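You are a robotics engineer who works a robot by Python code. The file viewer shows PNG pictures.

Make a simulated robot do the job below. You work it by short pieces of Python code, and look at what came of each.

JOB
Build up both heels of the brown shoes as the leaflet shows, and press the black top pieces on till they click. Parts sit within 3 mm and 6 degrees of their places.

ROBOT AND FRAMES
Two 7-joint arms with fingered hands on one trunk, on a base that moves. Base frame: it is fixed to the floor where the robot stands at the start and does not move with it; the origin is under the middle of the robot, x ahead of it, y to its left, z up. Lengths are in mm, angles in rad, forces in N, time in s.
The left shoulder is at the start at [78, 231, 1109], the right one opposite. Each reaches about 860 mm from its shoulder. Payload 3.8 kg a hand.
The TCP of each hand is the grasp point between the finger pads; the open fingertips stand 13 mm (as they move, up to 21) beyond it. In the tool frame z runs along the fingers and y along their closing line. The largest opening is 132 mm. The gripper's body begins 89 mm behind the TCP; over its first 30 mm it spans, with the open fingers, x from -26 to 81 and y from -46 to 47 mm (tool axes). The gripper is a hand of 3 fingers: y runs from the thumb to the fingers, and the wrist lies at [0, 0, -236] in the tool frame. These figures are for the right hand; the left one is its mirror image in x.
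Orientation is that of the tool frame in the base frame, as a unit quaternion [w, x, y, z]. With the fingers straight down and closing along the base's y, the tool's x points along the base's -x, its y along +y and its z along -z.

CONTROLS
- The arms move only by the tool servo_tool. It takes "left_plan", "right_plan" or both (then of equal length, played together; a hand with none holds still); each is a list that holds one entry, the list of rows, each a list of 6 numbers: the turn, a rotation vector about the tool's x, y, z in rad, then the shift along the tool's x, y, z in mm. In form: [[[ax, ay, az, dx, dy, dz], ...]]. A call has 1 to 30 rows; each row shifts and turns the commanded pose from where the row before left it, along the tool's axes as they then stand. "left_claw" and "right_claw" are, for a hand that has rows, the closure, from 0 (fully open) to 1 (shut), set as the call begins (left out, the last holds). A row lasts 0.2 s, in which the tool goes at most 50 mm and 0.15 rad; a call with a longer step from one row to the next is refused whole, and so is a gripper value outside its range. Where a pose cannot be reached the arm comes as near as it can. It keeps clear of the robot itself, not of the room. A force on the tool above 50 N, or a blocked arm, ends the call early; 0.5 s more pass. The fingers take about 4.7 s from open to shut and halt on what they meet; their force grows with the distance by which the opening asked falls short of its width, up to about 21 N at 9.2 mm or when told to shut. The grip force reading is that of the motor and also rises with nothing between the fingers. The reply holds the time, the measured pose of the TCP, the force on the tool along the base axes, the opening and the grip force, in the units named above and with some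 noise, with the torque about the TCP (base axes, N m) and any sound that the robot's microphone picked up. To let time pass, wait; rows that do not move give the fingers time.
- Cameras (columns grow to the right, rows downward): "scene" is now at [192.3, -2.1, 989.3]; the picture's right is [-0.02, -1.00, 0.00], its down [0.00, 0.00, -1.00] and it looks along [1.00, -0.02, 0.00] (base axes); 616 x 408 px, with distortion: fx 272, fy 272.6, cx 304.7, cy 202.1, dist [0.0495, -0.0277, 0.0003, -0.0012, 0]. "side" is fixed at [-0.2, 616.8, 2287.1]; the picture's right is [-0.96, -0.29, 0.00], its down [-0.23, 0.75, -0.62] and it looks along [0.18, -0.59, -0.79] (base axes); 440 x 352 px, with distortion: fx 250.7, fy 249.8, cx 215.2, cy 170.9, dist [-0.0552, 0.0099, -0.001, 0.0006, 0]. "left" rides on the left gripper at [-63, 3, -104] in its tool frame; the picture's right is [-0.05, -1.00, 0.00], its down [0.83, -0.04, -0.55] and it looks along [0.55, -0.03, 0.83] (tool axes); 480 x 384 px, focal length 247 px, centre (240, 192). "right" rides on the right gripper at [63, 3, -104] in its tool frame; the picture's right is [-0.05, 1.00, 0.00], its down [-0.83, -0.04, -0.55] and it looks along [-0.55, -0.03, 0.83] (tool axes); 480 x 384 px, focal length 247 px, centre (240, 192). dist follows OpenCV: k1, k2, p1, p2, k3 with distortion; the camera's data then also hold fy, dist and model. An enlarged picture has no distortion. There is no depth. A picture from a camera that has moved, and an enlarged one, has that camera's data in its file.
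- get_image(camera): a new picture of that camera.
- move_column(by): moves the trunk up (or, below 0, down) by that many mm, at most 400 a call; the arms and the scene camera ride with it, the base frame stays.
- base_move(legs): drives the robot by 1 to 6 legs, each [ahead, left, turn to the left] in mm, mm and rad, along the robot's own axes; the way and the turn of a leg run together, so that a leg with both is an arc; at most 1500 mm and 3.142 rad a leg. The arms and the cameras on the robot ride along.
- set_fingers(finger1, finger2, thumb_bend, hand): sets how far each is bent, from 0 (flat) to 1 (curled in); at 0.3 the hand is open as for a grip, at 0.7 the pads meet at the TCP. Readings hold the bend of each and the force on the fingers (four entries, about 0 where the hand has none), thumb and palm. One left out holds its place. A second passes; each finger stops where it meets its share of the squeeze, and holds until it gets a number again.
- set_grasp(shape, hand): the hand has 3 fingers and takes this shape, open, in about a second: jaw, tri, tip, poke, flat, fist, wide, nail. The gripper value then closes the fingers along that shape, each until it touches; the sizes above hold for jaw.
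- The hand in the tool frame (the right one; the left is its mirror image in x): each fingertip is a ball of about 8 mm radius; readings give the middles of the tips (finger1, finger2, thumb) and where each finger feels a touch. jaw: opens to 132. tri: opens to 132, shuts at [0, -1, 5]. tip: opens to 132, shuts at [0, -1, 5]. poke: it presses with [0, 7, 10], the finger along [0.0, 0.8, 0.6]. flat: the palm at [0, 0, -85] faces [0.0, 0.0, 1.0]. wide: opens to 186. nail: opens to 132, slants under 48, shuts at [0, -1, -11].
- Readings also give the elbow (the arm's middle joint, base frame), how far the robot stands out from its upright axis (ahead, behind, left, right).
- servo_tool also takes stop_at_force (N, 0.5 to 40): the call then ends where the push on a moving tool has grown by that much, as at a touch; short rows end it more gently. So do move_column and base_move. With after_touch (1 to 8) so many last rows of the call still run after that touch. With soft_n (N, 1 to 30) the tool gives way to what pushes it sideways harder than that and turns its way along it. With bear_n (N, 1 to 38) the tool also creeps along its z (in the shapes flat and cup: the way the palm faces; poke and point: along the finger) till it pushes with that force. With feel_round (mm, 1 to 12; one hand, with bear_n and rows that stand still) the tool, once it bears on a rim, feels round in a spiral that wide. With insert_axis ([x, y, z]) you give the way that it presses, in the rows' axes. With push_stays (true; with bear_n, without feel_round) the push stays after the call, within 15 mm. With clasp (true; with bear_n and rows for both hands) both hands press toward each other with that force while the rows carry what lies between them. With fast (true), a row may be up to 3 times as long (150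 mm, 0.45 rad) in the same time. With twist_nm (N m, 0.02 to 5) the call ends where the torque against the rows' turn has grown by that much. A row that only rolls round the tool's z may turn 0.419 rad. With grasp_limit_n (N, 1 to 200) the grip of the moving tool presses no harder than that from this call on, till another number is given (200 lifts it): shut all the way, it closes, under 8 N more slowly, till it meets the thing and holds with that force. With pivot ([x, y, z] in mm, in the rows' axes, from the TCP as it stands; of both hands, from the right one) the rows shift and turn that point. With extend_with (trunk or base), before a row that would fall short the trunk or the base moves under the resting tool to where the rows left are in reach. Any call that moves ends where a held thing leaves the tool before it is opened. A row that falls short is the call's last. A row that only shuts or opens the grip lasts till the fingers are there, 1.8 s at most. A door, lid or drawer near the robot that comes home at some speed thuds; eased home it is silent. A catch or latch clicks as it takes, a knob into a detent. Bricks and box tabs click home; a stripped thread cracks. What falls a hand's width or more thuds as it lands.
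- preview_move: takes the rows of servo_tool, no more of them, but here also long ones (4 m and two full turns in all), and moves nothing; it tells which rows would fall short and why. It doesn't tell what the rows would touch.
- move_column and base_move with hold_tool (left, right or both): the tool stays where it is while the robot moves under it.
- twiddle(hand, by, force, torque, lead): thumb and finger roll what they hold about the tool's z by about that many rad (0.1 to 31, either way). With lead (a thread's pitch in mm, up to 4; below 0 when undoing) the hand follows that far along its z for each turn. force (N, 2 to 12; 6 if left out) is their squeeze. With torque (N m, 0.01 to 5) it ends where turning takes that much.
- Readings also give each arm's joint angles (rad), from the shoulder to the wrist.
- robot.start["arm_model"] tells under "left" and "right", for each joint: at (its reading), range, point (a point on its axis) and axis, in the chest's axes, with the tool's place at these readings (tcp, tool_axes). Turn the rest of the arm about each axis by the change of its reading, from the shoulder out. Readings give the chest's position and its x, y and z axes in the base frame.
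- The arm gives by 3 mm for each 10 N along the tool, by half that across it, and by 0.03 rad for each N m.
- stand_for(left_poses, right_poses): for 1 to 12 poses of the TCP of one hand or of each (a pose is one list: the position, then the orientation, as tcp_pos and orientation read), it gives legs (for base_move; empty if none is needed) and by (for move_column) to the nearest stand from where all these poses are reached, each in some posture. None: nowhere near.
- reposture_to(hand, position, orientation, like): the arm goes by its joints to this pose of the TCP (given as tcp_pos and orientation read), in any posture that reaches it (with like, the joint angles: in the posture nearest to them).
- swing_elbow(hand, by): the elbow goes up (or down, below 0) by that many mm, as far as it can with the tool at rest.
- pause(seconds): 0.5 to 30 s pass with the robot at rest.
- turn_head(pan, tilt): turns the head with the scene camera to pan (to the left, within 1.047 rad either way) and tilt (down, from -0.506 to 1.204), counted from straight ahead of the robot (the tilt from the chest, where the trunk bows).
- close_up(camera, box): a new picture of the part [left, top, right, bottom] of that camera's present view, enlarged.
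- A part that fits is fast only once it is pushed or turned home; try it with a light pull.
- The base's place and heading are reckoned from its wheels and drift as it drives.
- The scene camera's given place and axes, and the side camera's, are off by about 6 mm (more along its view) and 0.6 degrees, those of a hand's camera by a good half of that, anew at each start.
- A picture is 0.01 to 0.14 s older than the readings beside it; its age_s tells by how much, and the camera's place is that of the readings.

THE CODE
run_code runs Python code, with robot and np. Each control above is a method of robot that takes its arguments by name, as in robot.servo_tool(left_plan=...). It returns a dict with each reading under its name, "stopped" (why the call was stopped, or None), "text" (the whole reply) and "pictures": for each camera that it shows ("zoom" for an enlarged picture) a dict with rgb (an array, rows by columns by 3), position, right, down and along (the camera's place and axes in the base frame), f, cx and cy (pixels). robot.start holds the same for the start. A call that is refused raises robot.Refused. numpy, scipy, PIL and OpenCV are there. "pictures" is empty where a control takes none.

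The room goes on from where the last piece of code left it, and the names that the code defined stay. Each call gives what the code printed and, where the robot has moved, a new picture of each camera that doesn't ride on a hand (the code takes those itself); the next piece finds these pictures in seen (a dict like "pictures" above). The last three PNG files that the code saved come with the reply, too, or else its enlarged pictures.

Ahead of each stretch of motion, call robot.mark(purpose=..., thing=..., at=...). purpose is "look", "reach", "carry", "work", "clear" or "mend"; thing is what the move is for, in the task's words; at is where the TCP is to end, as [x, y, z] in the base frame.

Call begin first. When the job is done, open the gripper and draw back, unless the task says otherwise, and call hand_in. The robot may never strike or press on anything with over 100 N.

Request:
begin()

```text
The code runs in /workdir/runs/start0.
clock: 0.0
left_tcp_pos: [240.5, 187.3, 1222.0]
left_orientation: [0.0, -0.001, 1.0, -0.001]
left_force: [0.2, 0.1, 0.0]
left_moment: [0.0, 0.01, 0.01]
left_grip_width: 132.0
left_gripper_force: 0.0
left_shape: jaw
left_bend: [0.3, 0.3, 0.3]
left_finger forces: [0.1, 0.0, 0.1, 0.1, 0.0, 0.1]
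left_fingertips: [[-12.0, 73.9, 5.0], [12.7, 74.2, 5.7], [-0.2, -75.5, 3.3]]
left_joint angles: [2.831, 1.403, -1.176, 1.993, -0.499, 2.011, -0.028]
left_elbow: [218.7, 442.4, 1307.5]
right_tcp_pos: [431.9, -79.4, 1131.8]
right_orientation: [0.0, 0.001, 1.0, 0.001]
right_force: [-0.4, -0.4, 0.5]
right_moment: [0.01, 0.0, 0.0]
right_grip_width: 131.9
right_gripper_force: 0.1
right_shape: jaw
right_bend: [0.3, 0.3, 0.3]
right_finger forces: [0.1, 0.1, 0.0, 0.0, 0.0, 0.1]
right_fingertips: [[11.7, 74.0, 4.3], [-11.9, 73.9, 4.7], [0.2, -75.1, 3.5]]
right_joint angles: [2.3, 0.922, -0.988, 1.644, 2.021, -2.011, -0.164]
right_elbow: [361.8, -335.8, 1229.4]
trunk travel left (down, up): [-386.0, 95.0]
robot x, y, heading: [-2.5, 2.5, 0.0]
stands out: [474.0, 280.0, 515.0, 407.0]
chest position: [38.4, 0.4, 1085.8]
chest axes: [[0.9024, 0.0, -0.431], [0.0, 1.0, 0.0], [0.431, 0.0, 0.9024]]
head pan, tilt: [-0.021, -0.002]
at 0 s; pictures: scene, side
```

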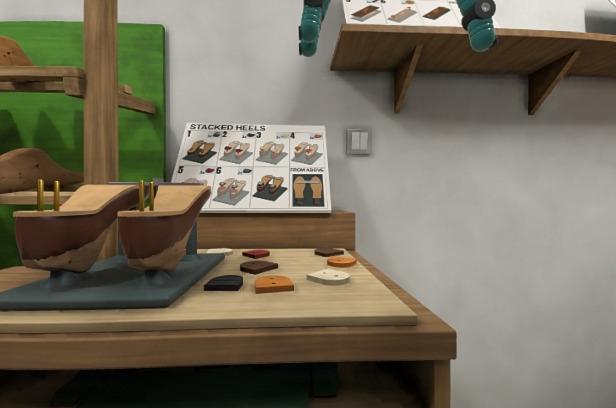

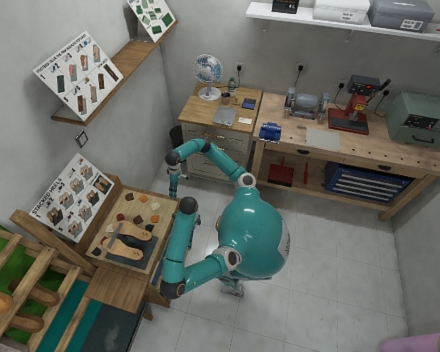

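```python
from PIL import Image
import pickle
def save(r,name,key=None):
    p=r['pictures']; k=key or list(p)[0]
    Image.fromarray(p[k]['rgb']).save(name+'.png'); return p[k]
print(robot.start.keys())
r=robot.close_up(camera='scene',box=[170,115,340,220]); z1=save(r,'leaf'); print(r['text']); print({k:v for k,v in z1.items() if k!='rgb'}, z1['rgb'].shape)
r=robot.close_up(camera='scene',box=[190,225,380,325]); z2=save(r,'parts')
r=robot.close_up(camera='side',box=[80,180,190,280]); z3=save(r,'sideparts')
```

```text
dict_keys(['stopped', 'text', 'clock', 'left_tcp_pos', 'left_orientation', 'left_force', 'left_moment', 'left_grip_width', 'left_gripper_force', 'left_shape', 'left_bend', 'left_finger forces', 'left_fingertips', 'left_joint angles', 'left_elbow', 'right_tcp_pos', 'right_orientation', 'right_force', 'right_moment', 'right_grip_width', 'right_gripper_force', 'right_shape', 'right_bend', 'right_finger forces', 'right_fingertips', 'right_joint angles', 'right_elbow', 'trunk travel left (down, up)', 'robot x, y, heading', 'stands out', 'chest position', 'chest axes', 'head pan, tilt', 'pictures', 'arm_model'])
3.66 times; it has an f, cx and cy of its own
{'position': array([192.3,  -2.1, 989.3]), 'right': array([-0.0214, -0.9998,  0.    ]), 'down': array([ 0.0011,  0.    , -1.    ]), 'along': array([ 0.9998, -0.0214,  0.0011]), 'f': 995.2, 'cx': 486.9, 'cy': 330.8, 'age_s': 0.048} (411, 616, 3)
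at 0 s; pictures: leaf.png, parts.png, sideparts.png
```

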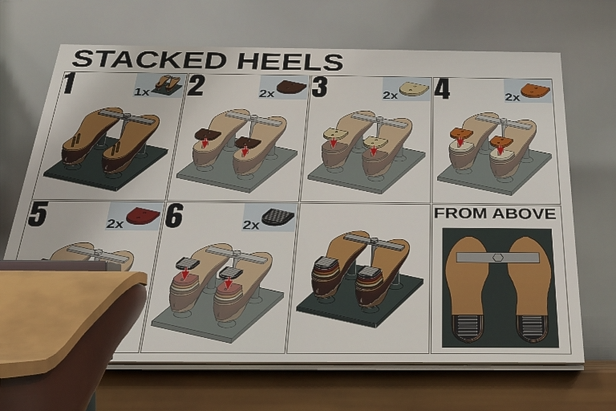

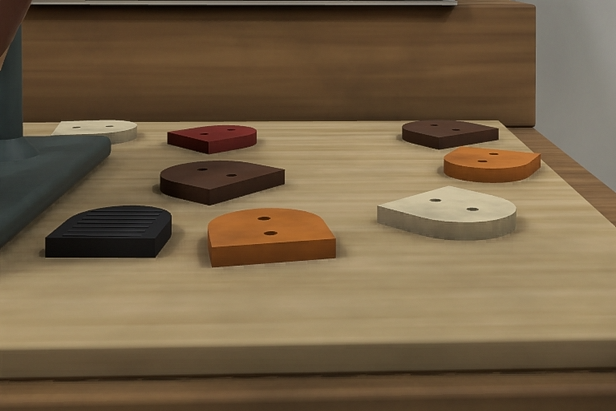

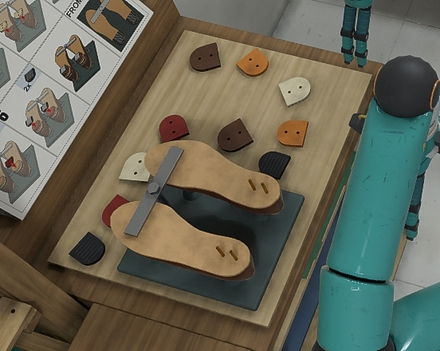

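```python
r=robot.close_up(camera='scene',box=[180,125,260,170]); save(r,'l1')
r=robot.close_up(camera='scene',box=[250,125,330,170]); save(r,'l2')
r=robot.close_up(camera='scene',box=[210,162,330,212]); save(r,'l3')
```

```text
at 0 s; pictures: l1.png, l2.png, l3.png
```

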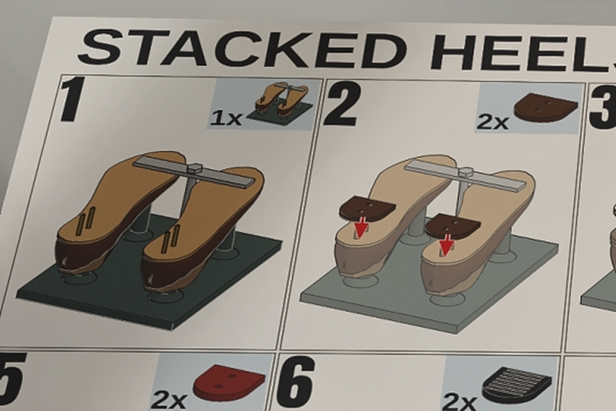

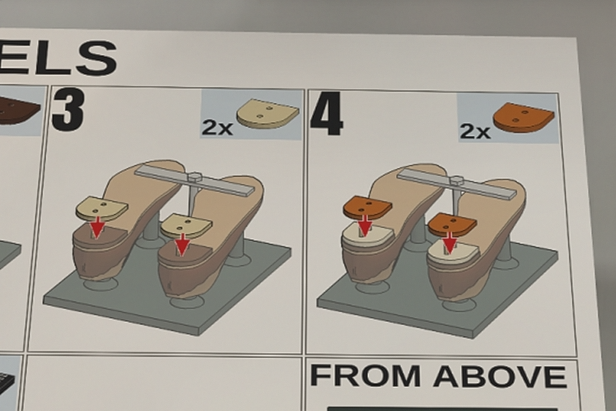

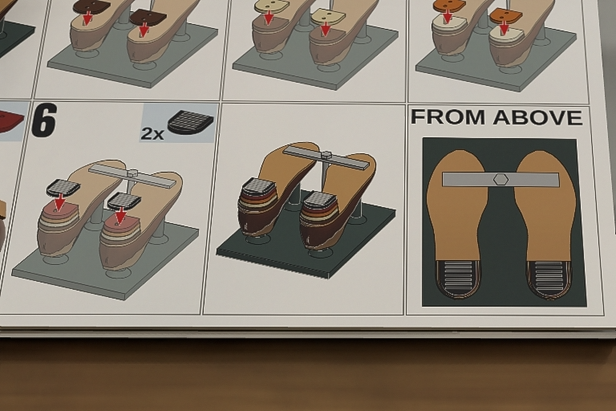

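```python
r=robot.close_up(camera='side',box=[25,150,125,245]); save(r,'s1')
r=robot.close_up(camera='side',box=[95,185,168,243]); zs=save(r,'s2')
r=robot.close_up(camera='scene',box=[0,160,220,320]); zp=save(r,'s3')
print(robot.start['arm_model'])
```

```text
{'left': {'at': [2.83023, 1.40272, -1.17548, 1.99334, -0.49864, 2.00992, -0.02758], 'range': [[-1.15192, 2.96706], [-0.40143, 2.56563], [-2.56563, 2.56563], [0.03491, 2.51327], [-2.86234, 2.86234], [-2.00713, 2.00713], [-3.00197, 3.00197]], 'point': [[20.0, 173.9, 0.0], [26.3, 231.1, 38.0], [39.6, 301.3, 103.2], [67.4, 445.4, 277.2], [54.5, 370.9, 342.2], [21.9, 188.1, 422.6], [45.6, 187.9, 373.0]], 'axis': [[0.0, -0.9553, -0.2955], [-0.9519, -0.0905, 0.2926], [-0.1382, -0.7256, -0.6741], [0.9838, -0.1791, -0.009], [0.1608, 0.9035, -0.3973], [0.9019, 0.029, 0.431], [-0.4313, 0.0029, 0.9022]], 'slides': [False, False, False, False, False, False, False], 'tcp': [123.8, 187.4, 209.3], 'tool_axes': [[-0.9022, -0.0014, -0.4313], [0.0, 1.0, -0.0032], [0.4313, -0.0029, -0.9022]]}, 'right': {'at': [2.29982, 0.92241, -0.98768, 1.64462, 2.02144, -2.0101, -0.16406], 'range': [[-1.15192, 2.96706], [-0.40143, 2.56563], [-2.56563, 2.56563], [0.03491, 2.51327], [-2.86234, 2.86234], [-2.00713, 2.00713], [-3.00197, 3.00197]], 'point': [[20.0, -173.9, 0.0], [35.2, -232.9, 32.5], [93.8, -271.3, 99.1], [230.5, -335.3, 269.5], [243.7, -260.2, 333.8], [233.9, -79.6, 424.7], [257.6, -79.6, 375.1]], 'axis': [[0.0, -0.9553, 0.2955], [0.6661, -0.2204, -0.7125], [0.606, -0.397, 0.6893], [-0.7955, -0.3066, 0.5227], [-0.0486, 0.892, 0.4493], [0.8902, -0.1653, 0.4245], [0.4306, 0.0014, -0.9025]], 'slides': [False, False, False, False, False, False, False], 'tcp': [335.7, -79.3, 211.4], 'tool_axes': [[-0.9025, 0.002, -0.4306], [0.0013, 1.0, 0.0021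], [0.4306, 0.0014, -0.9025]]}}
at 0 s; pictures: s1.png, s2.png, s3.png
```

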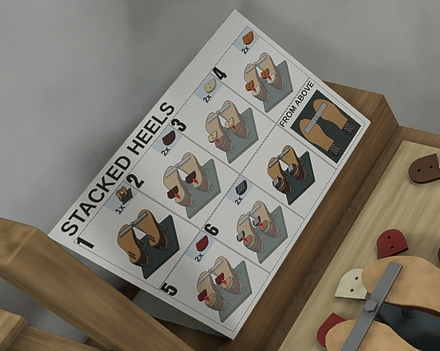

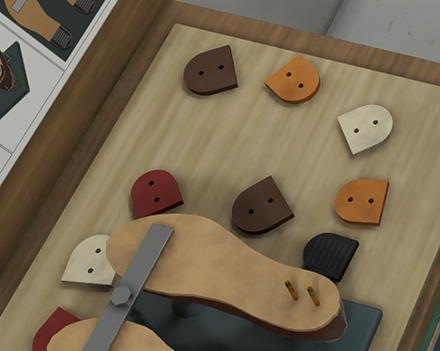

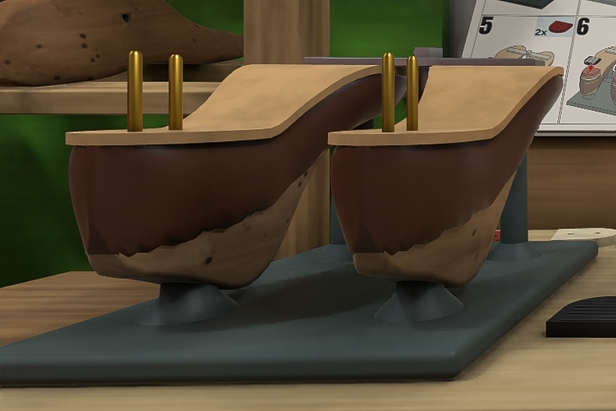

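```python
import cv2
from scipy.spatial.transform import Rotation as Rot
np.set_printoptions(precision=2,suppress=True,linewidth=150)
def ray(p,u,v):
    if 'dist' in p and p['dist'] is not None:
        K=np.array([[p['f'],0,p['cx']],[0,p.get('fy',p['f']),p['cy']],[0,0,1.]])
        x,y=cv2.undistortPoints(np.array([[[u,v]]],float),K,np.array(p['dist'],float))[0,0]
    else: x=(u-p['cx'])/p['f']; y=(v-p['cy'])/p.get('fy',p['f'])
    d=np.array(p['along'])+x*np.array(p['right'])+y*np.array(p['down'])
    return np.array(p['position'],float), d/np.linalg.norm(d)
def tri(*rs):
    A=np.zeros((3,3));b=np.zeros(3)
    for o,d in rs:
        M=np.eye(3)-np.outer(d,d);A+=M;b+=M@o
    X=np.linalg.solve(A,b)
    return X,[round(float(np.linalg.norm(np.cross(X-o,d))),2) for o,d in rs]
def onz(p,u,v,z):
    o,d=ray(p,u,v); return o+d*(z-o[2])/d[2]
def proj(p,X):
    X=np.atleast_2d(X)-np.array(p['position']); z=X@p['along']
    return np.c_[p['cx']+p['f']*(X@p['right'])/z, p['cy']+p.get('fy',p['f'])*(X@p['down'])/z]
for nm,a,b in [('or1a',(264,218),(351,202)),('or1b',(270,233),(370,201)),('cr1a',(435,200),(356,131)),('cr1b',(472,209),(375,123)),('br1a',(203,169),(252,211)),('br1b',(231,175),(271,200)),('br2a',(436,125),(201,73)),('br2b',(459,130),(221,67)),('or2a',(493,153),(289,74)),('or2b',(483,161),(301,86)),('red a',(224,129),(152,182)),('red b',(205,134),(159,198))]:
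    print(nm,*tri(ray(z2,*a),ray(zs,*b)))
for nm,a,b in [('pinR near',(388,53),(309,288)),('pinR far',(412,56),(288,283)),('base near',(388,131),(317,305)),('base far',(412,130),(296,300))]:
    print(nm,*tri(ray(zp,*a),ray(zs,*b)))
r=robot.close_up(camera='side',box=[88,212,161,270]); zs2=save(r,'s4')
print(zs2['rgb'].shape, {k:v for k,v in zs2.items() if k!='rgb'})
Image.fromarray(zs2['rgb']).resize((1320,1053),Image.LANCZOS).save('s4.png')
Image.fromarray(zs['rgb']).resize((1320,1053),Image.LANCZOS).save('s2.png')
```

```text
or1a [579.61  35.68 882.14] [0.44, 0.44]
or1b [560.44  30.12 881.93] [1.78, 1.78]
cr1a [611.86 -42.97 881.75] [1.68, 1.68]
cr1b [596.45 -58.37 881.48] [1.61, 1.61]
br1a [673.83  76.89 883.18] [1.48, 1.48]
br1b [660.7   59.79 883.01] [1.76, 1.76]
br2a [811.28 -61.47 882.15] [0.67, 0.67]
br2b [793.93 -75.41 881.68] [0.61, 0.61]
or2a [715.49 -87.28 882.63] [1.94, 1.94]
or2b [695.8  -77.91 881.92] [1.36, 1.36]
red a [790.01  80.25 885.2 ] [3.7, 3.7]
red b [774.87  92.22 883.71] [1.72, 1.72]
pinR near [ 522.85  182.39 1015.63] [1.0, 1.0]
pinR far [ 543.92  183.08 1015.63] [0.5, 0.5]
base near [523.04 182.85 979.51] [0.62, 0.62]
base far [544.56 183.64 979.18] [0.27, 0.27]
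(351, 440, 3) {'position': array([  -0.2,  616.8, 2287.1]), 'right': array([-0.96, -0.29,  0.  ]), 'down': array([-0.23,  0.75, -0.62]), 'along': array([ 0.18, -0.59, -0.79]), 'f': 1453.8, 'cx': 755.9, 'cy': -240.7, 'age_s': 0.021}
at 0 s; pictures: s4.png, s2.png
```

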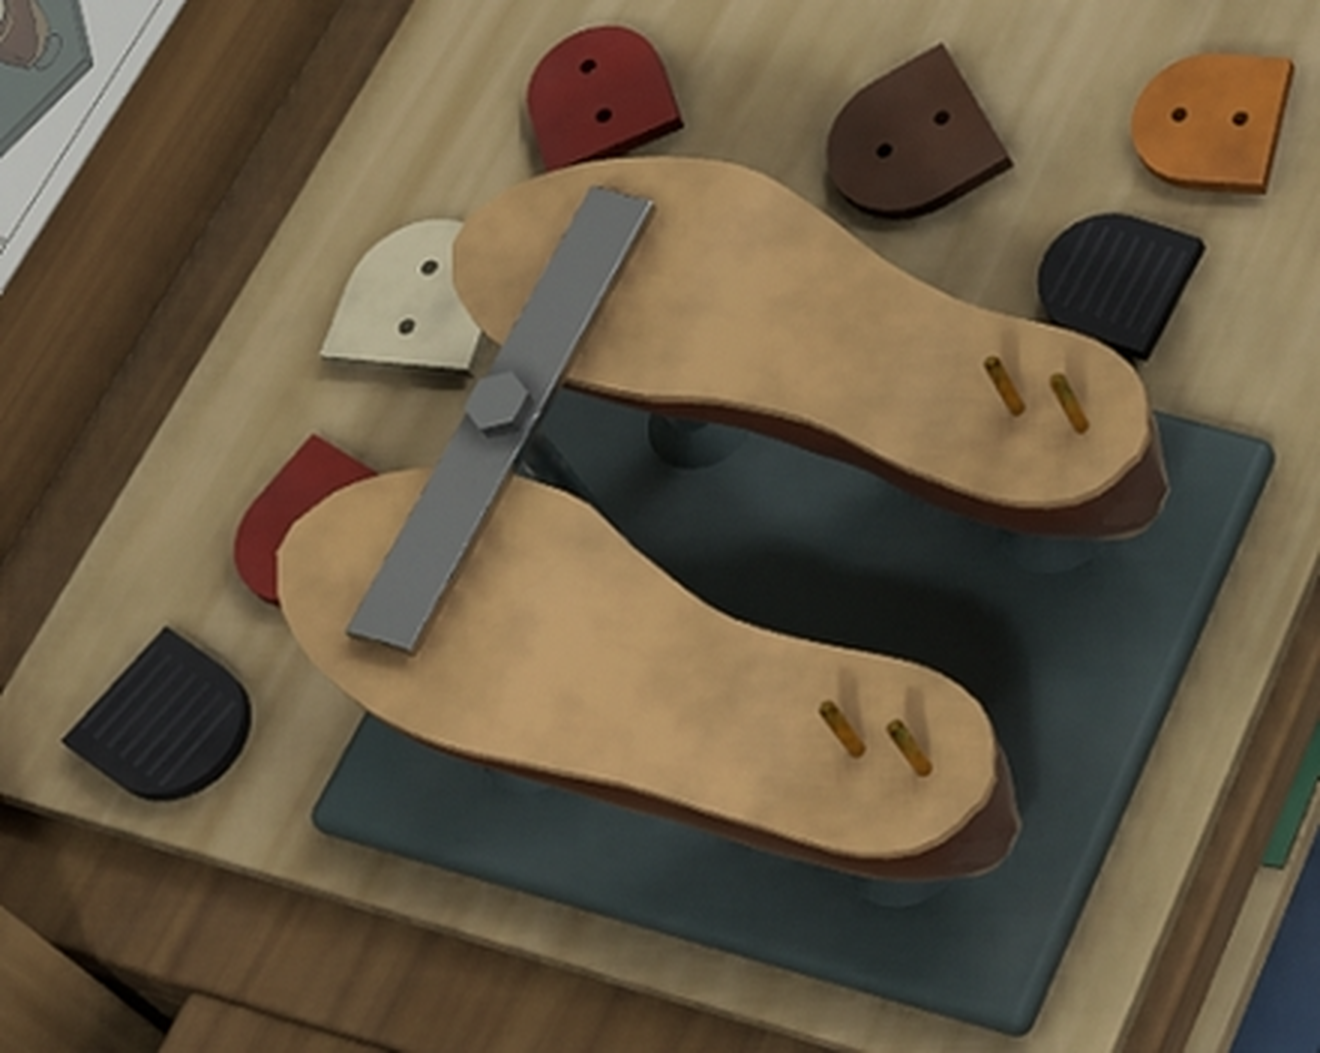

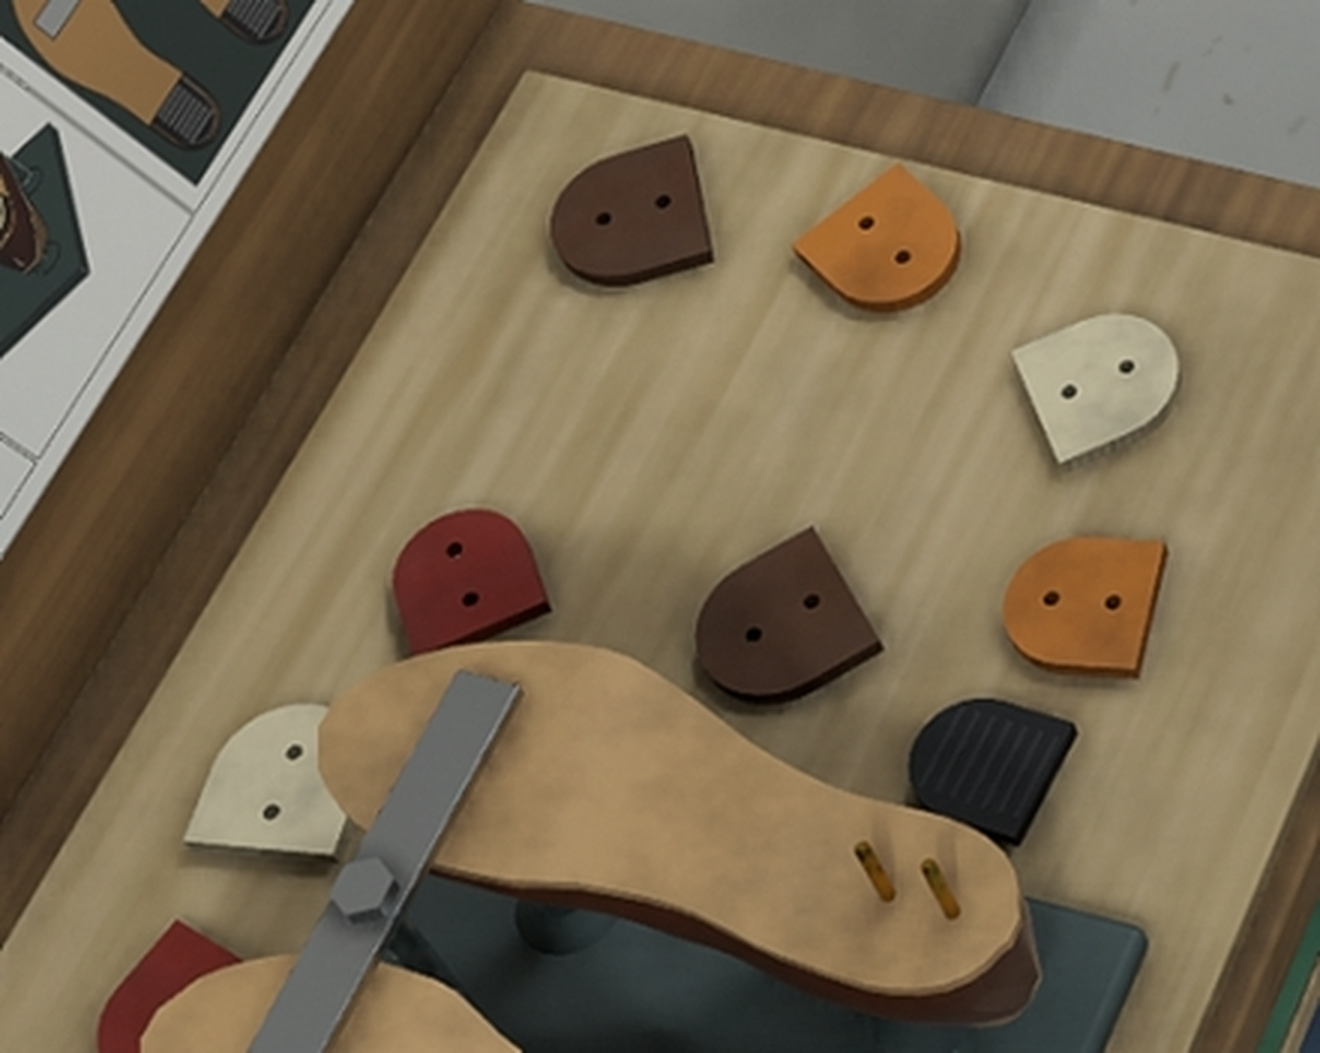

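```python
def s3(p,u,v,z): return onz(p,(u+.5)/3-.5,(v+.5)/3-.5,z)
P={}
for nm,p,hr,hf,c1,c2 in [('br2',zs,(603,218),(663,201),(686,135),(712,256)),('or2',zs,(903,257),(866,222),(793,247),(897,164)),('cr1',zs,(1126,367),(1068,391),(1012,352),(1058,462)),('or1',zs,(1051,598),(1113,602),(1165,540),(1138,669)),('br1',zs,(753,634),(811,601),(812,527),(881,643)),('red1',zs,(454,549),(470,598),(548,600),(413,652)),('cr2',zs2,(429,267),(406,326),(321,355),(467,369))]:
    a,b,c,d=[s3(p,*q,882) for q in (hr,hf,c1,c2)]
    v=b-a
    print(nm,'mid',(a+b)/2,'spacing',np.linalg.norm(v).round(1),'dir to flat',np.degrees(np.arctan2(v[1],v[0])).round(1),'width',np.linalg.norm(c-d).round(1),'flat dist',((c+d)/2-(a+b)/2)@v/np.linalg.norm(v), 'edge n',np.degrees(np.arctan2((c-d)[1],(c-d)[0])).round(1))
for nm,pts in [('bk1',[(1203,240),(1143,348),(1039,268)]),('bk2',[(165,627),(63,738),(228,770)]),('red2',[(315,435),(376,472),(235,540),(275,600)])]:
    print(nm,[s3(zs2,*q,882) for q in pts])
print('plate',[s3(zs2,*q,885) for q in [(1272,445),(1025,1025),(313,815)]])
print('pinsL',[s3(zs2,*q,979.4) for q in [(924,770),(857,750)]],[s3(zs2,*q,1015.6) for q in [(896,725),(827,707)]])
print('pinsR',[s3(zs2,*q,979.4) for q in [(1082,428),(1018,410)]],[s3(zs2,*q,1015.6) for q in [(1058,379),(991,361)]])
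print('bar',[s3(zs2,*q,1020) for q in [(595,186),(656,199),(411,649),(347,632)]])
print('toes',[s3(zs2,*q,1015) for q in [(453,260),(278,570),(660,157),(330,680)]])
r=robot.close_up(camera='side',box=[20,160,190,310]); zw=save(r,'s5')
r=robot.get_image(camera='side'); 
def ortho(p,z,x0=420,x1=980,y0=-180,y1=520,s=1.6):
    W=int((y1-y0)*s);H=int((x1-x0)*s)
    yy,xx=np.meshgrid(y1-np.arange(W)/s,x1-np.arange(H)/s)
    uv=proj(p,np.c_[xx.ravel(),yy.ravel(),np.full(xx.size,z)]).reshape(H,W,2).astype(np.float32)
    im=cv2.remap(p['rgb'],uv[...,0],uv[...,1],cv2.INTER_CUBIC)
    return im
im=ortho(z3,882)
for x in range(450,980,50):
    cv2.line(im,(0,int((980-x)*1.6)),(15,int((980-x)*1.6)),(255,255,0));cv2.putText(im,str(x),(18,int((980-x)*1.6)+4),0,.4,(255,255,0))
for y in range(-150,520,50):
    cv2.line(im,(int((520-y)*1.6),0),(int((520-y)*1.6),15),(255,255,0));cv2.putText(im,str(y),(int((520-y)*1.6)-10,28),0,.4,(255,255,0))
Image.fromarray(im).save('ortho.png')
Image.fromarray(zw['rgb']).resize((1100,880),Image.LANCZOS).save('s5.png')
```

```text
br2 mid [803.39 -69.59 882.  ] spacing 22.3 dir to flat -143.4 width 57.7 flat dist 24.224069215111015 edge n -52.0
or2 mid [706.9  -85.01 882.  ] spacing 22.6 dir to flat -26.0 width 49.0 flat dist 23.002514892174666 edge n 65.5
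cr1 mid [605.03 -53.41 882.  ] spacing 22.1 dir to flat 43.8 width 51.5 flat dist 23.881537248698972 edge n -45.5
or1 mid [571.58  29.81 882.  ] spacing 22.2 dir to flat -167.2 width 50.3 flat dist 24.837275305386434 edge n -76.0
br1 mid [669.68  66.59 882.  ] spacing 22.1 dir to flat -127.7 width 56.1 flat dist 23.92394457493119 edge n -37.4
red1 mid [786.43  83.92 882.  ] spacing 21.8 dir to flat 134.8 width 47.2 flat dist 23.47840789686159 edge n -137.9
cr2 mid [804.28 172.41 882.  ] spacing 22.1 dir to flat 101.1 width 51.7 flat dist 24.262974653016794 edge n 11.2
bk1 [array([553.01,  74.25, 882.  ]), array([555.26, 117.01, 882.  ]), array([603.04, 100.43, 882.  ])]
bk2 [array([820.56, 299.86, 882.  ]), array([831.03, 341.56, 882.  ]), array([773.86, 335.15, 882.  ])]
red2 [array([810.22, 227.05, 882.  ]), array([783.22, 232.62, 882.  ]), array([815.3 , 267.18, 882.  ]), array([790.97, 281.34, 882.  ])]
plate [array([496.84, 137.31, 885.  ]), array([489.76, 333.43, 885.  ]), array([737.95, 340.49, 885.  ])]
pinsL [array([519.87, 294.06, 979.4 ]), array([542.07, 294.46, 979.4 ])] [array([ 519.63,  293.4 , 1015.6 ]), array([ 541.67,  294.47, 1015.6 ])]
pinsR [array([523.27, 181.81, 979.4 ]), array([545.4 , 182.22, 979.4 ])] [array([ 523.1 ,  181.48, 1015.6 ]), array([ 545.71,  182.12, 1015.6 ])]
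bar [array([ 691.7 ,  166.49, 1020.  ]), array([ 670.85,  164.89, 1020.  ]), array([ 666.3 ,  315.68, 1020.  ]), array([ 687.3 ,  316.64, 1020.  ])]
toes [array([ 724.11,  200.36, 1015.  ]), array([ 720.42,  304.71, 1015.  ]), array([ 679.75,  149.65, 1015.  ]), array([ 686.82,  329.7 , 1015.  ])]
at 0 s; pictures: ortho.png, s5.png
```

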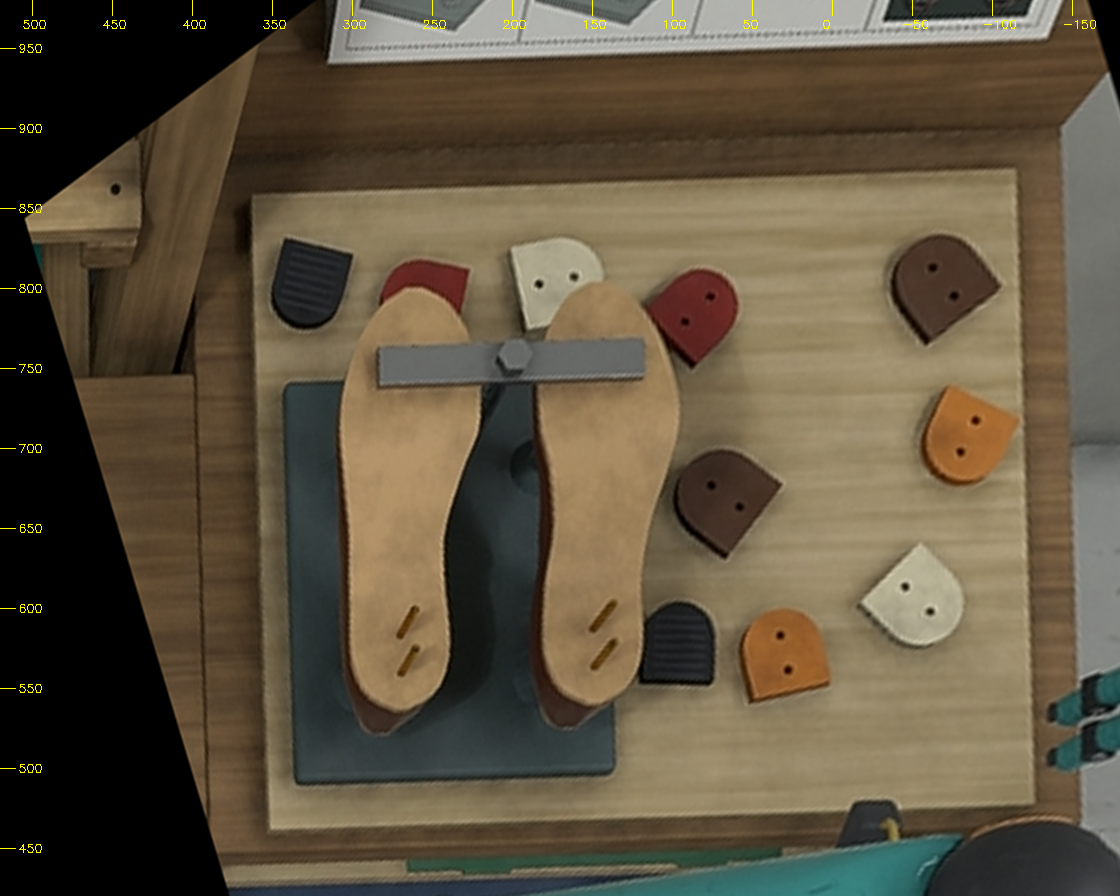

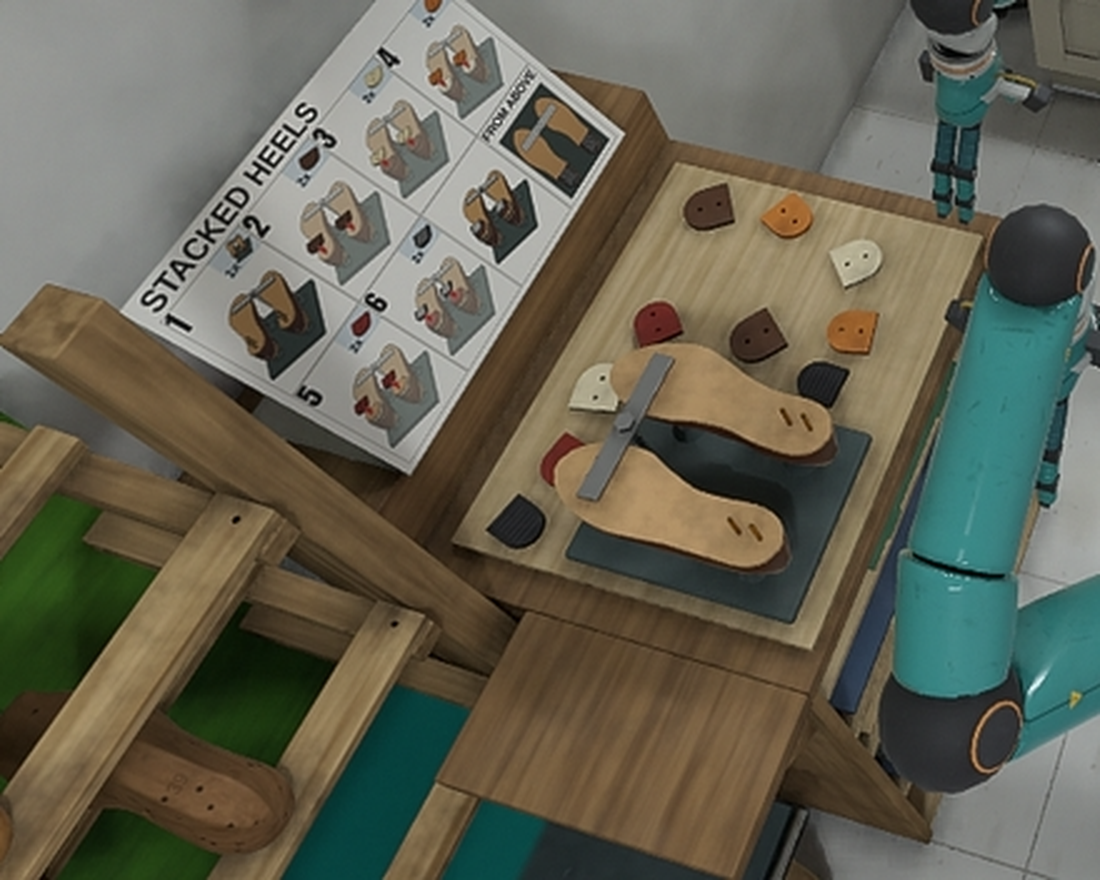

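```python
r=robot.get_image(camera='right'); h0=save(r,'hr'); print(r['text']); print(r.keys()); print({k:v for k,v in h0.items() if k!='rgb'})
Image.fromarray(h0['rgb']).resize((960,768),Image.LANCZOS).save('hr.png')
r=robot.get_image(camera='left'); hl0=save(r,'hl')
r=robot.close_up(camera='side',box=[90,140,330,352]); zf=save(r,'fl')
Image.fromarray(zf['rgb']).resize((zf['rgb'].shape[1]*5//2,zf['rgb'].shape[0]*5//2),Image.LANCZOS).save('fl.png')
```

```text
taken
dict_keys(['stopped', 'text', 'taken', 'pictures'])
{'position': array([ 369.7,  -74.7, 1236.1]), 'right': array([0.05, 1.  , 0.  ]), 'down': array([ 0.83, -0.04,  0.56]), 'along': array([ 0.55, -0.03, -0.83]), 'f': 247.2, 'cx': 240.0, 'cy': 192.0, 'age_s': 0.034}
at 0 s; pictures: hr.png, hl.png, fl.png
```

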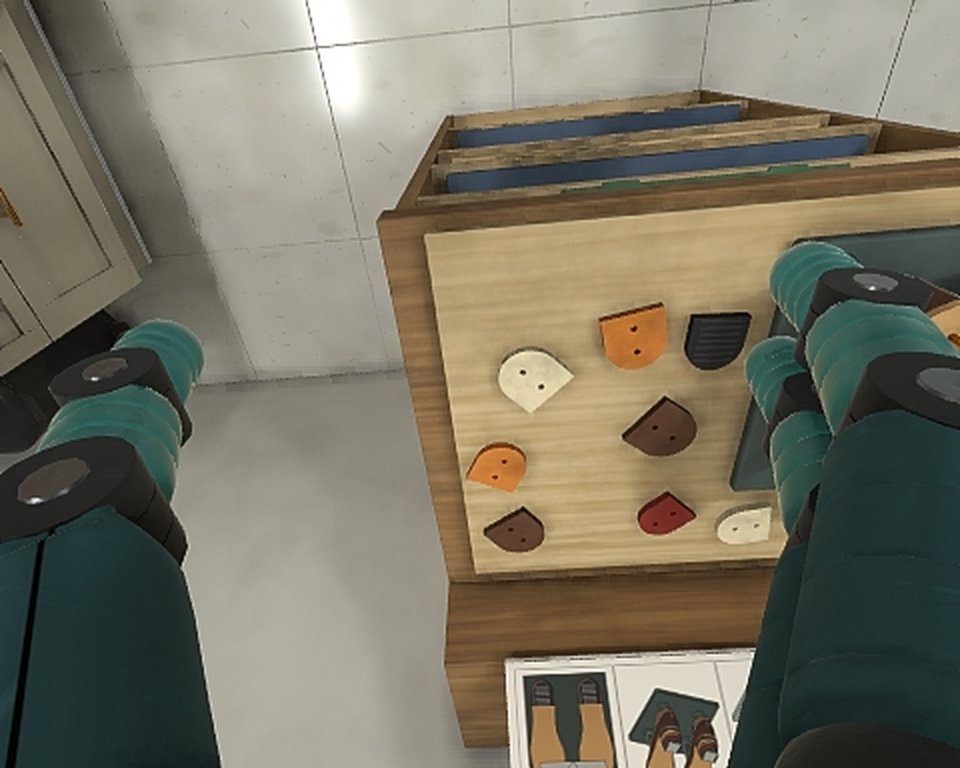

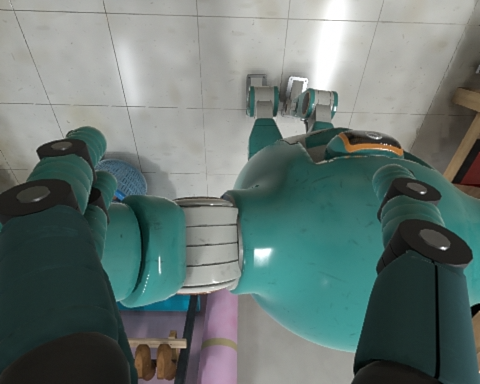

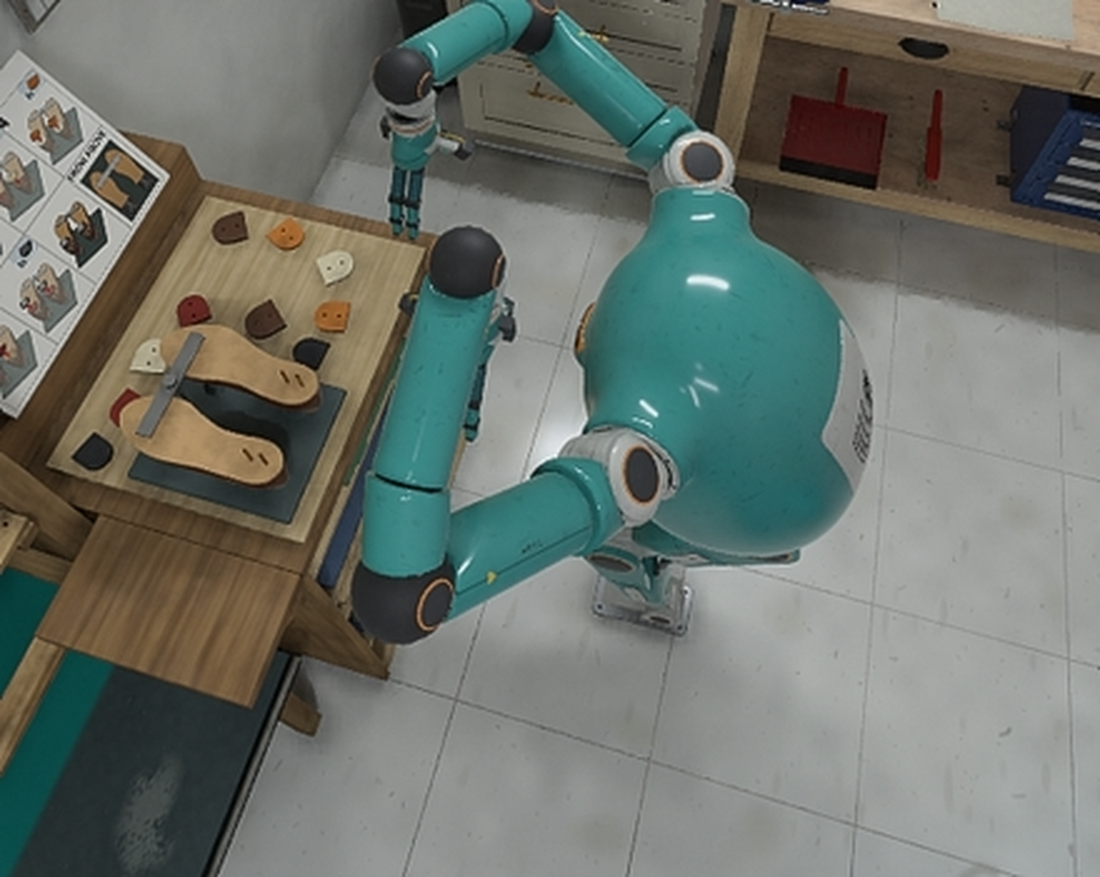

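```python
def Rdown(psi):
    a=np.radians(psi); x=np.array([np.cos(a),np.sin(a),0]); z=np.array([0,0,-1.]); return np.c_[x,np.cross(z,x),z]
def R2q(R):
    q=Rot.from_matrix(R).as_quat(); return [float(q[3]),float(q[0]),float(q[1]),float(q[2])]
def q2R(q): return Rot.from_quat([q[1],q[2],q[3],q[0]]).as_matrix()
def pose(p,psi): return [float(v) for v in p]+R2q(Rdown(psi))
parts=dict(br1=(670,67,-128),br2=(803,-70,-143),cr1=(605,-53,44),cr2=(804,172,101),or1=(572,30,-167),or2=(707,-85,-26),red1=(786,84,134),red2=(797,252,-101),bk1=(577,97,177),bk2=(802,326,-14))
ps=[pose((x,y,893),f) for x,y,f in parts.values()]+[pose((534,182,1070),0),pose((531,294,1070),0)]
print(robot.stand_for(right_poses=ps)['text'])
print(robot.stand_for(left_poses=ps)['text'])
print(robot.stand_for(left_poses=[ps[i] for i in (3,7,9,10,11)],right_poses=[ps[i] for i in (0,1,2,4,5,6,8,10,11)])['text'])
sc=robot.start['pictures']['scene']; sd=robot.start['pictures']['side']
print({k:v for k,v in sc.items() if k!='rgb'})
# obstacles
print('backboard top front right',tri(ray(z2,535,3),ray(zw,642/2.5,90/2.5)))
print('leaflet br',tri(ray(z1,585,365),ray(zw,624/2.5,134/2.5)))
print('leaflet tl',tri(ray(z1,60,45),ray(zw,122/2.5,313/2.5)))
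print('table fr',tri(ray(sc,456,331),ray(h0,377/2,220/2)))
print('shelf corner',tri(ray(sc,342,25),ray(sd,83,124)))
for u in (84,117): 
    o,d=ray(sc,u,100); print('post',[ (o+d*(x-o[0])/d[0]) for x in (700,750,800)])
print('post base side',[onz(zw,u/2.5,v/2.5,z) for u,v,z in [(100,300,1400),(50,285,1400),(100,300,1300),(100,300,1500)]])
print({k:robot.start[k] for k in ['right_tcp_pos','right_orientation','right_joint angles']})
```

```text
legs: [[150.0, 225.0, 0.0], [0.0, 0.0, 0.524]]
by: 0.0
legs: [[150.0, 0.0, 0.0], [0.0, 0.0, -0.524]]
by: 0.0
legs: None
by: None
{'position': array([192.3,  -2.1, 989.3]), 'right': array([-0.02, -1.  ,  0.  ]), 'down': array([ 0.,  0., -1.]), 'along': array([ 1.  , -0.02,  0.  ]), 'f': 272.0, 'cx': 304.7, 'cy': 202.1, 'fy': 272.6, 'dist': array([ 0.05, -0.03,  0.  , -0.  ,  0.  ]), 'model': 'radial', 'age_s': 0.048}
backboard top front right (array([ 913.49, -151.4 ,  963.25]), [0.05, 0.05])
leaflet br (array([898.29, -87.02, 965.78]), [0.04, 0.04])
leaflet tl (array([1030.35,  338.3 , 1228.08]), [1.93, 1.93])
table fr (array([ 468.11, -158.41,  860.27]), [2.07, 2.07])
shelf corner (array([ 918.73, -112.49, 1454.19]), [4.39, 4.39])
post [array([ 700.  ,  382.77, 1172.8 ]), array([ 750.  ,  420.68, 1190.87]), array([ 800.  ,  458.58, 1208.94])]
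post [array([ 700.  ,  325.24, 1173.64]), array([ 750.  ,  357.47, 1191.8 ]), array([ 800.  ,  389.71, 1209.95])]
post base side [array([ 884.76,  381.16, 1400.  ]), array([ 928.38,  381.69, 1400.  ]), array([ 984.52,  354.6 , 1300.  ]), array([ 785.  ,  407.72, 1500.  ])]
{'right_tcp_pos': [431.9, -79.4, 1131.8], 'right_orientation': [0.0, 0.001, 1.0, 0.001], 'right_joint angles': [2.3, 0.922, -0.988, 1.644, 2.021, -2.011, -0.164]}
at 0 s; pictures: scene, side
```

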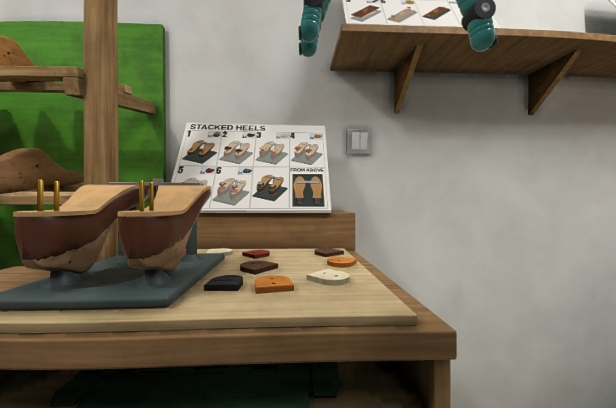

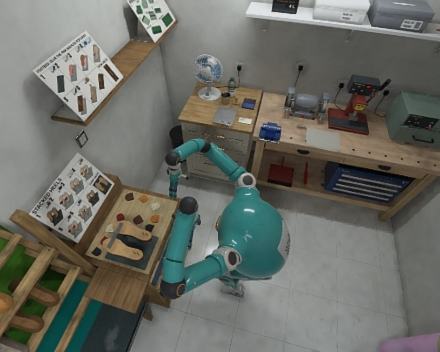

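```python
r=robot.close_up(camera='scene',box=[200,245,302,313]); za=save(r,'a')
r=robot.close_up(camera='scene',box=[105,165,207,233]); zb=save(r,'b')
r=robot.close_up(camera='right',box=[296,136,376,200]); zc=save(r,'c')
def big(p,name,k=2):
    im=Image.fromarray(p['rgb'] if isinstance(p,dict) else p); im.resize((im.width*k,im.height*k),Image.BICUBIC).save(name+'.png')
big(za,'a');big(zb,'b');big(zc,'c')
print(za['f'],zb['f'],zc['f'])
for u,v in [(230,132),(270,131),(300,112),(340,82),(375,68)]:
    o,d=ray(zp,u,v); print([o+d*(y-o[1])/d[1] for y in (262,268)])
```

```text
1657.9 1657.9 1483.5
[array([531.78, 262.  , 978.54]), array([539.5 , 268.  , 978.29])]
[array([557.45, 262.  , 978.22]), array([565.75, 268.  , 977.97])]
[array([579.45, 262.  , 987.78]), array([588.24, 268.  , 987.74])]
[array([ 613.33,  262.  , 1005.25]), array([ 622.89,  268.  , 1005.61])]
[array([ 648.34,  262.  , 1015.5 ]), array([ 658.7,  268. , 1016.1])]
at 0 s; pictures: a.png, b.png, c.png
```

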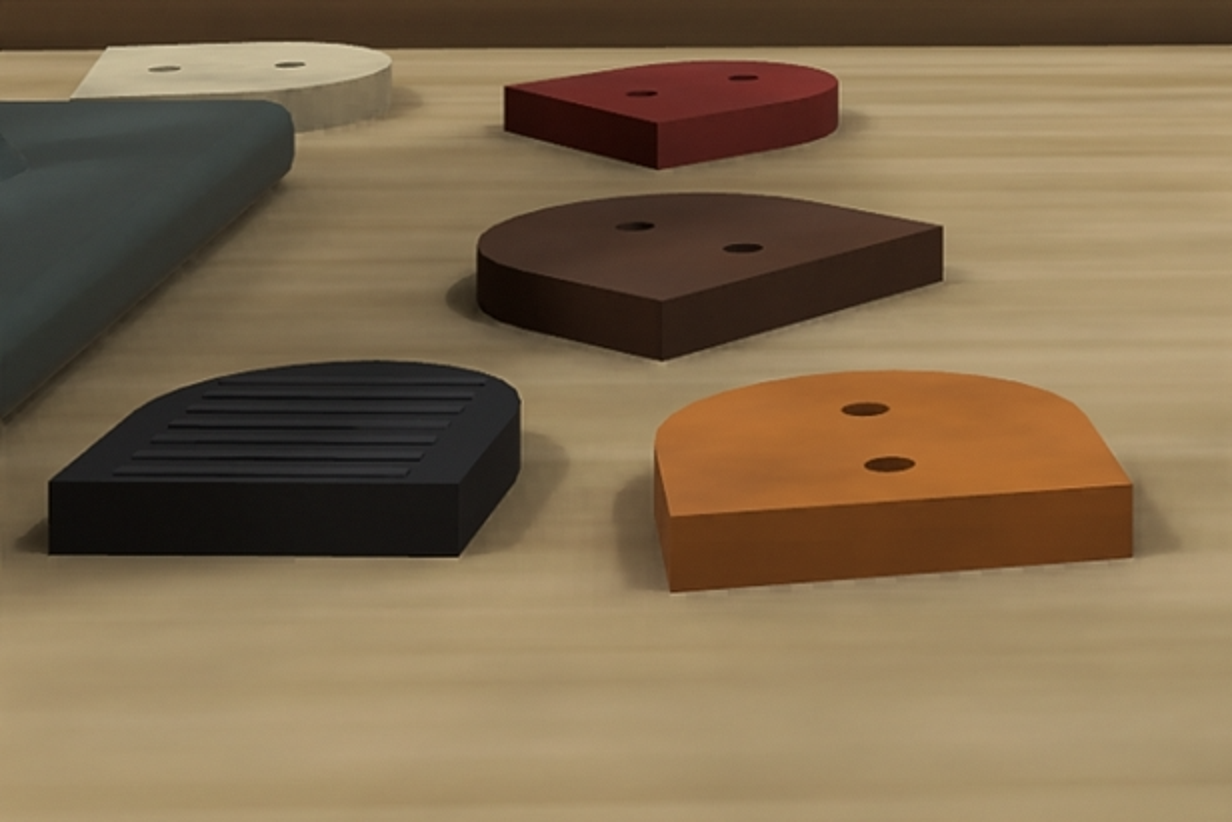

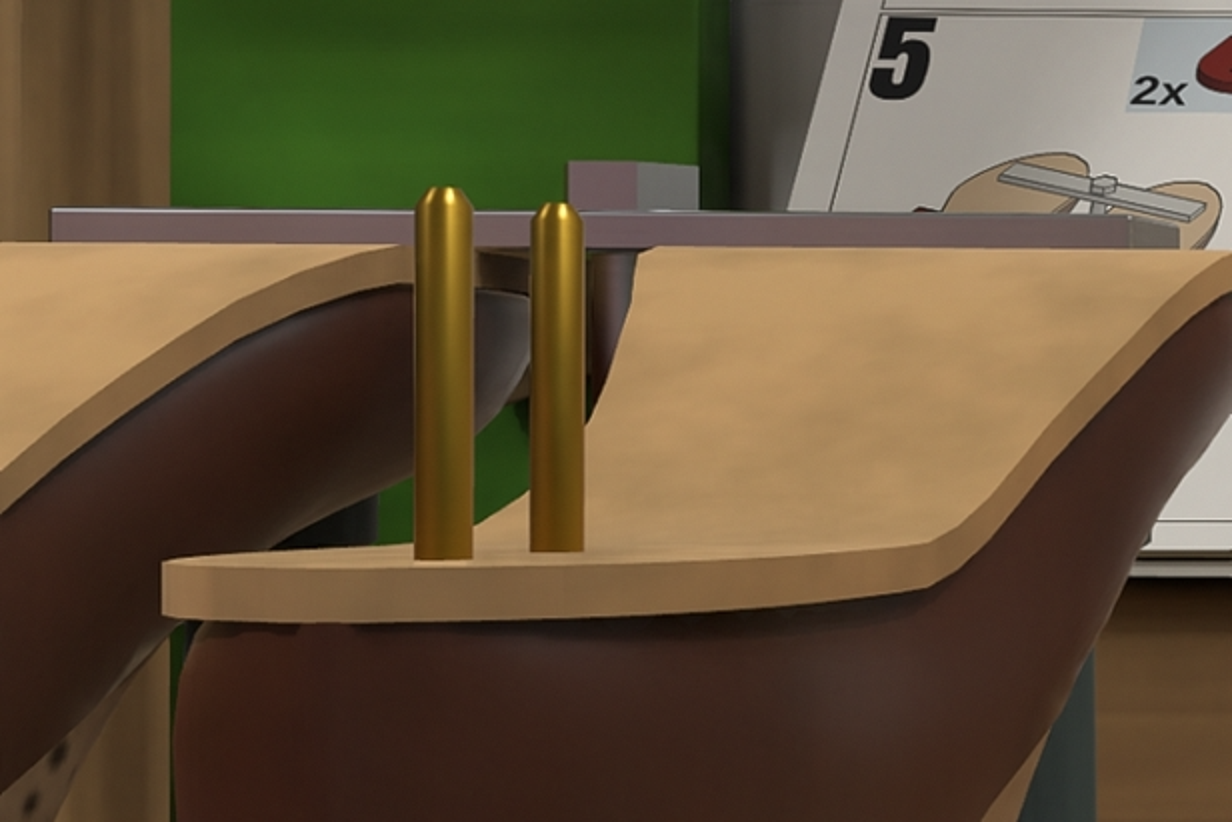

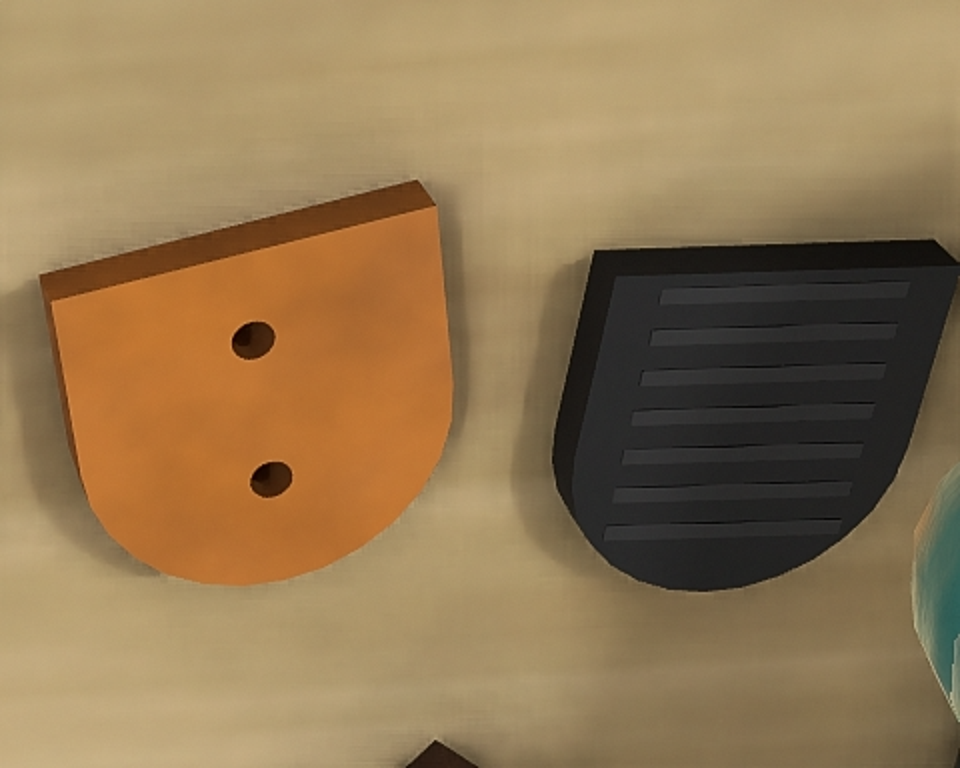

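```python
r=robot.close_up(camera='side',box=[140,148,213,206]); zh=save(r,'a'); 
im=cv2.resize(zh['rgb'],None,fx=3,fy=3,interpolation=cv2.INTER_CUBIC)
T0=np.array(robot.start['right_tcp_pos']);R0=q2R(robot.start['right_orientation'])
for q in [(63,3,-104),(81,3,-104),(12,74,5),(-12,74,5),(0,-75,4),(0,0,-236)]:
    u,v=proj(zh,T0+R0@np.array(q))[0]; cv2.circle(im,(int(u*3+1),int(v*3+1)),3,(255,0,0),-1)
Image.fromarray(im).save('a.png')
im=ortho(zs2,1014,x0=600,x1=800,y0=100,y1=400,s=4)
for x in range(600,800,20):
    cv2.putText(im,str(x),(2,int((800-x)*4)+4),0,.4,(255,255,0))
    for y in range(100,400,20): cv2.circle(im,(int((400-y)*4),int((800-x)*4)),1,(255,255,0),-1)
for y in range(100,400,20): cv2.putText(im,str(y),(int((400-y)*4)-10,12),0,.4,(255,255,0))
Image.fromarray(im).save('b.png')
r=robot.close_up(camera='scene',box=[280,0,520,80]); zg=save(r,'c'); big(zg,'c')
```

```text
at 0 s; pictures: a.png, b.png, c.png
```

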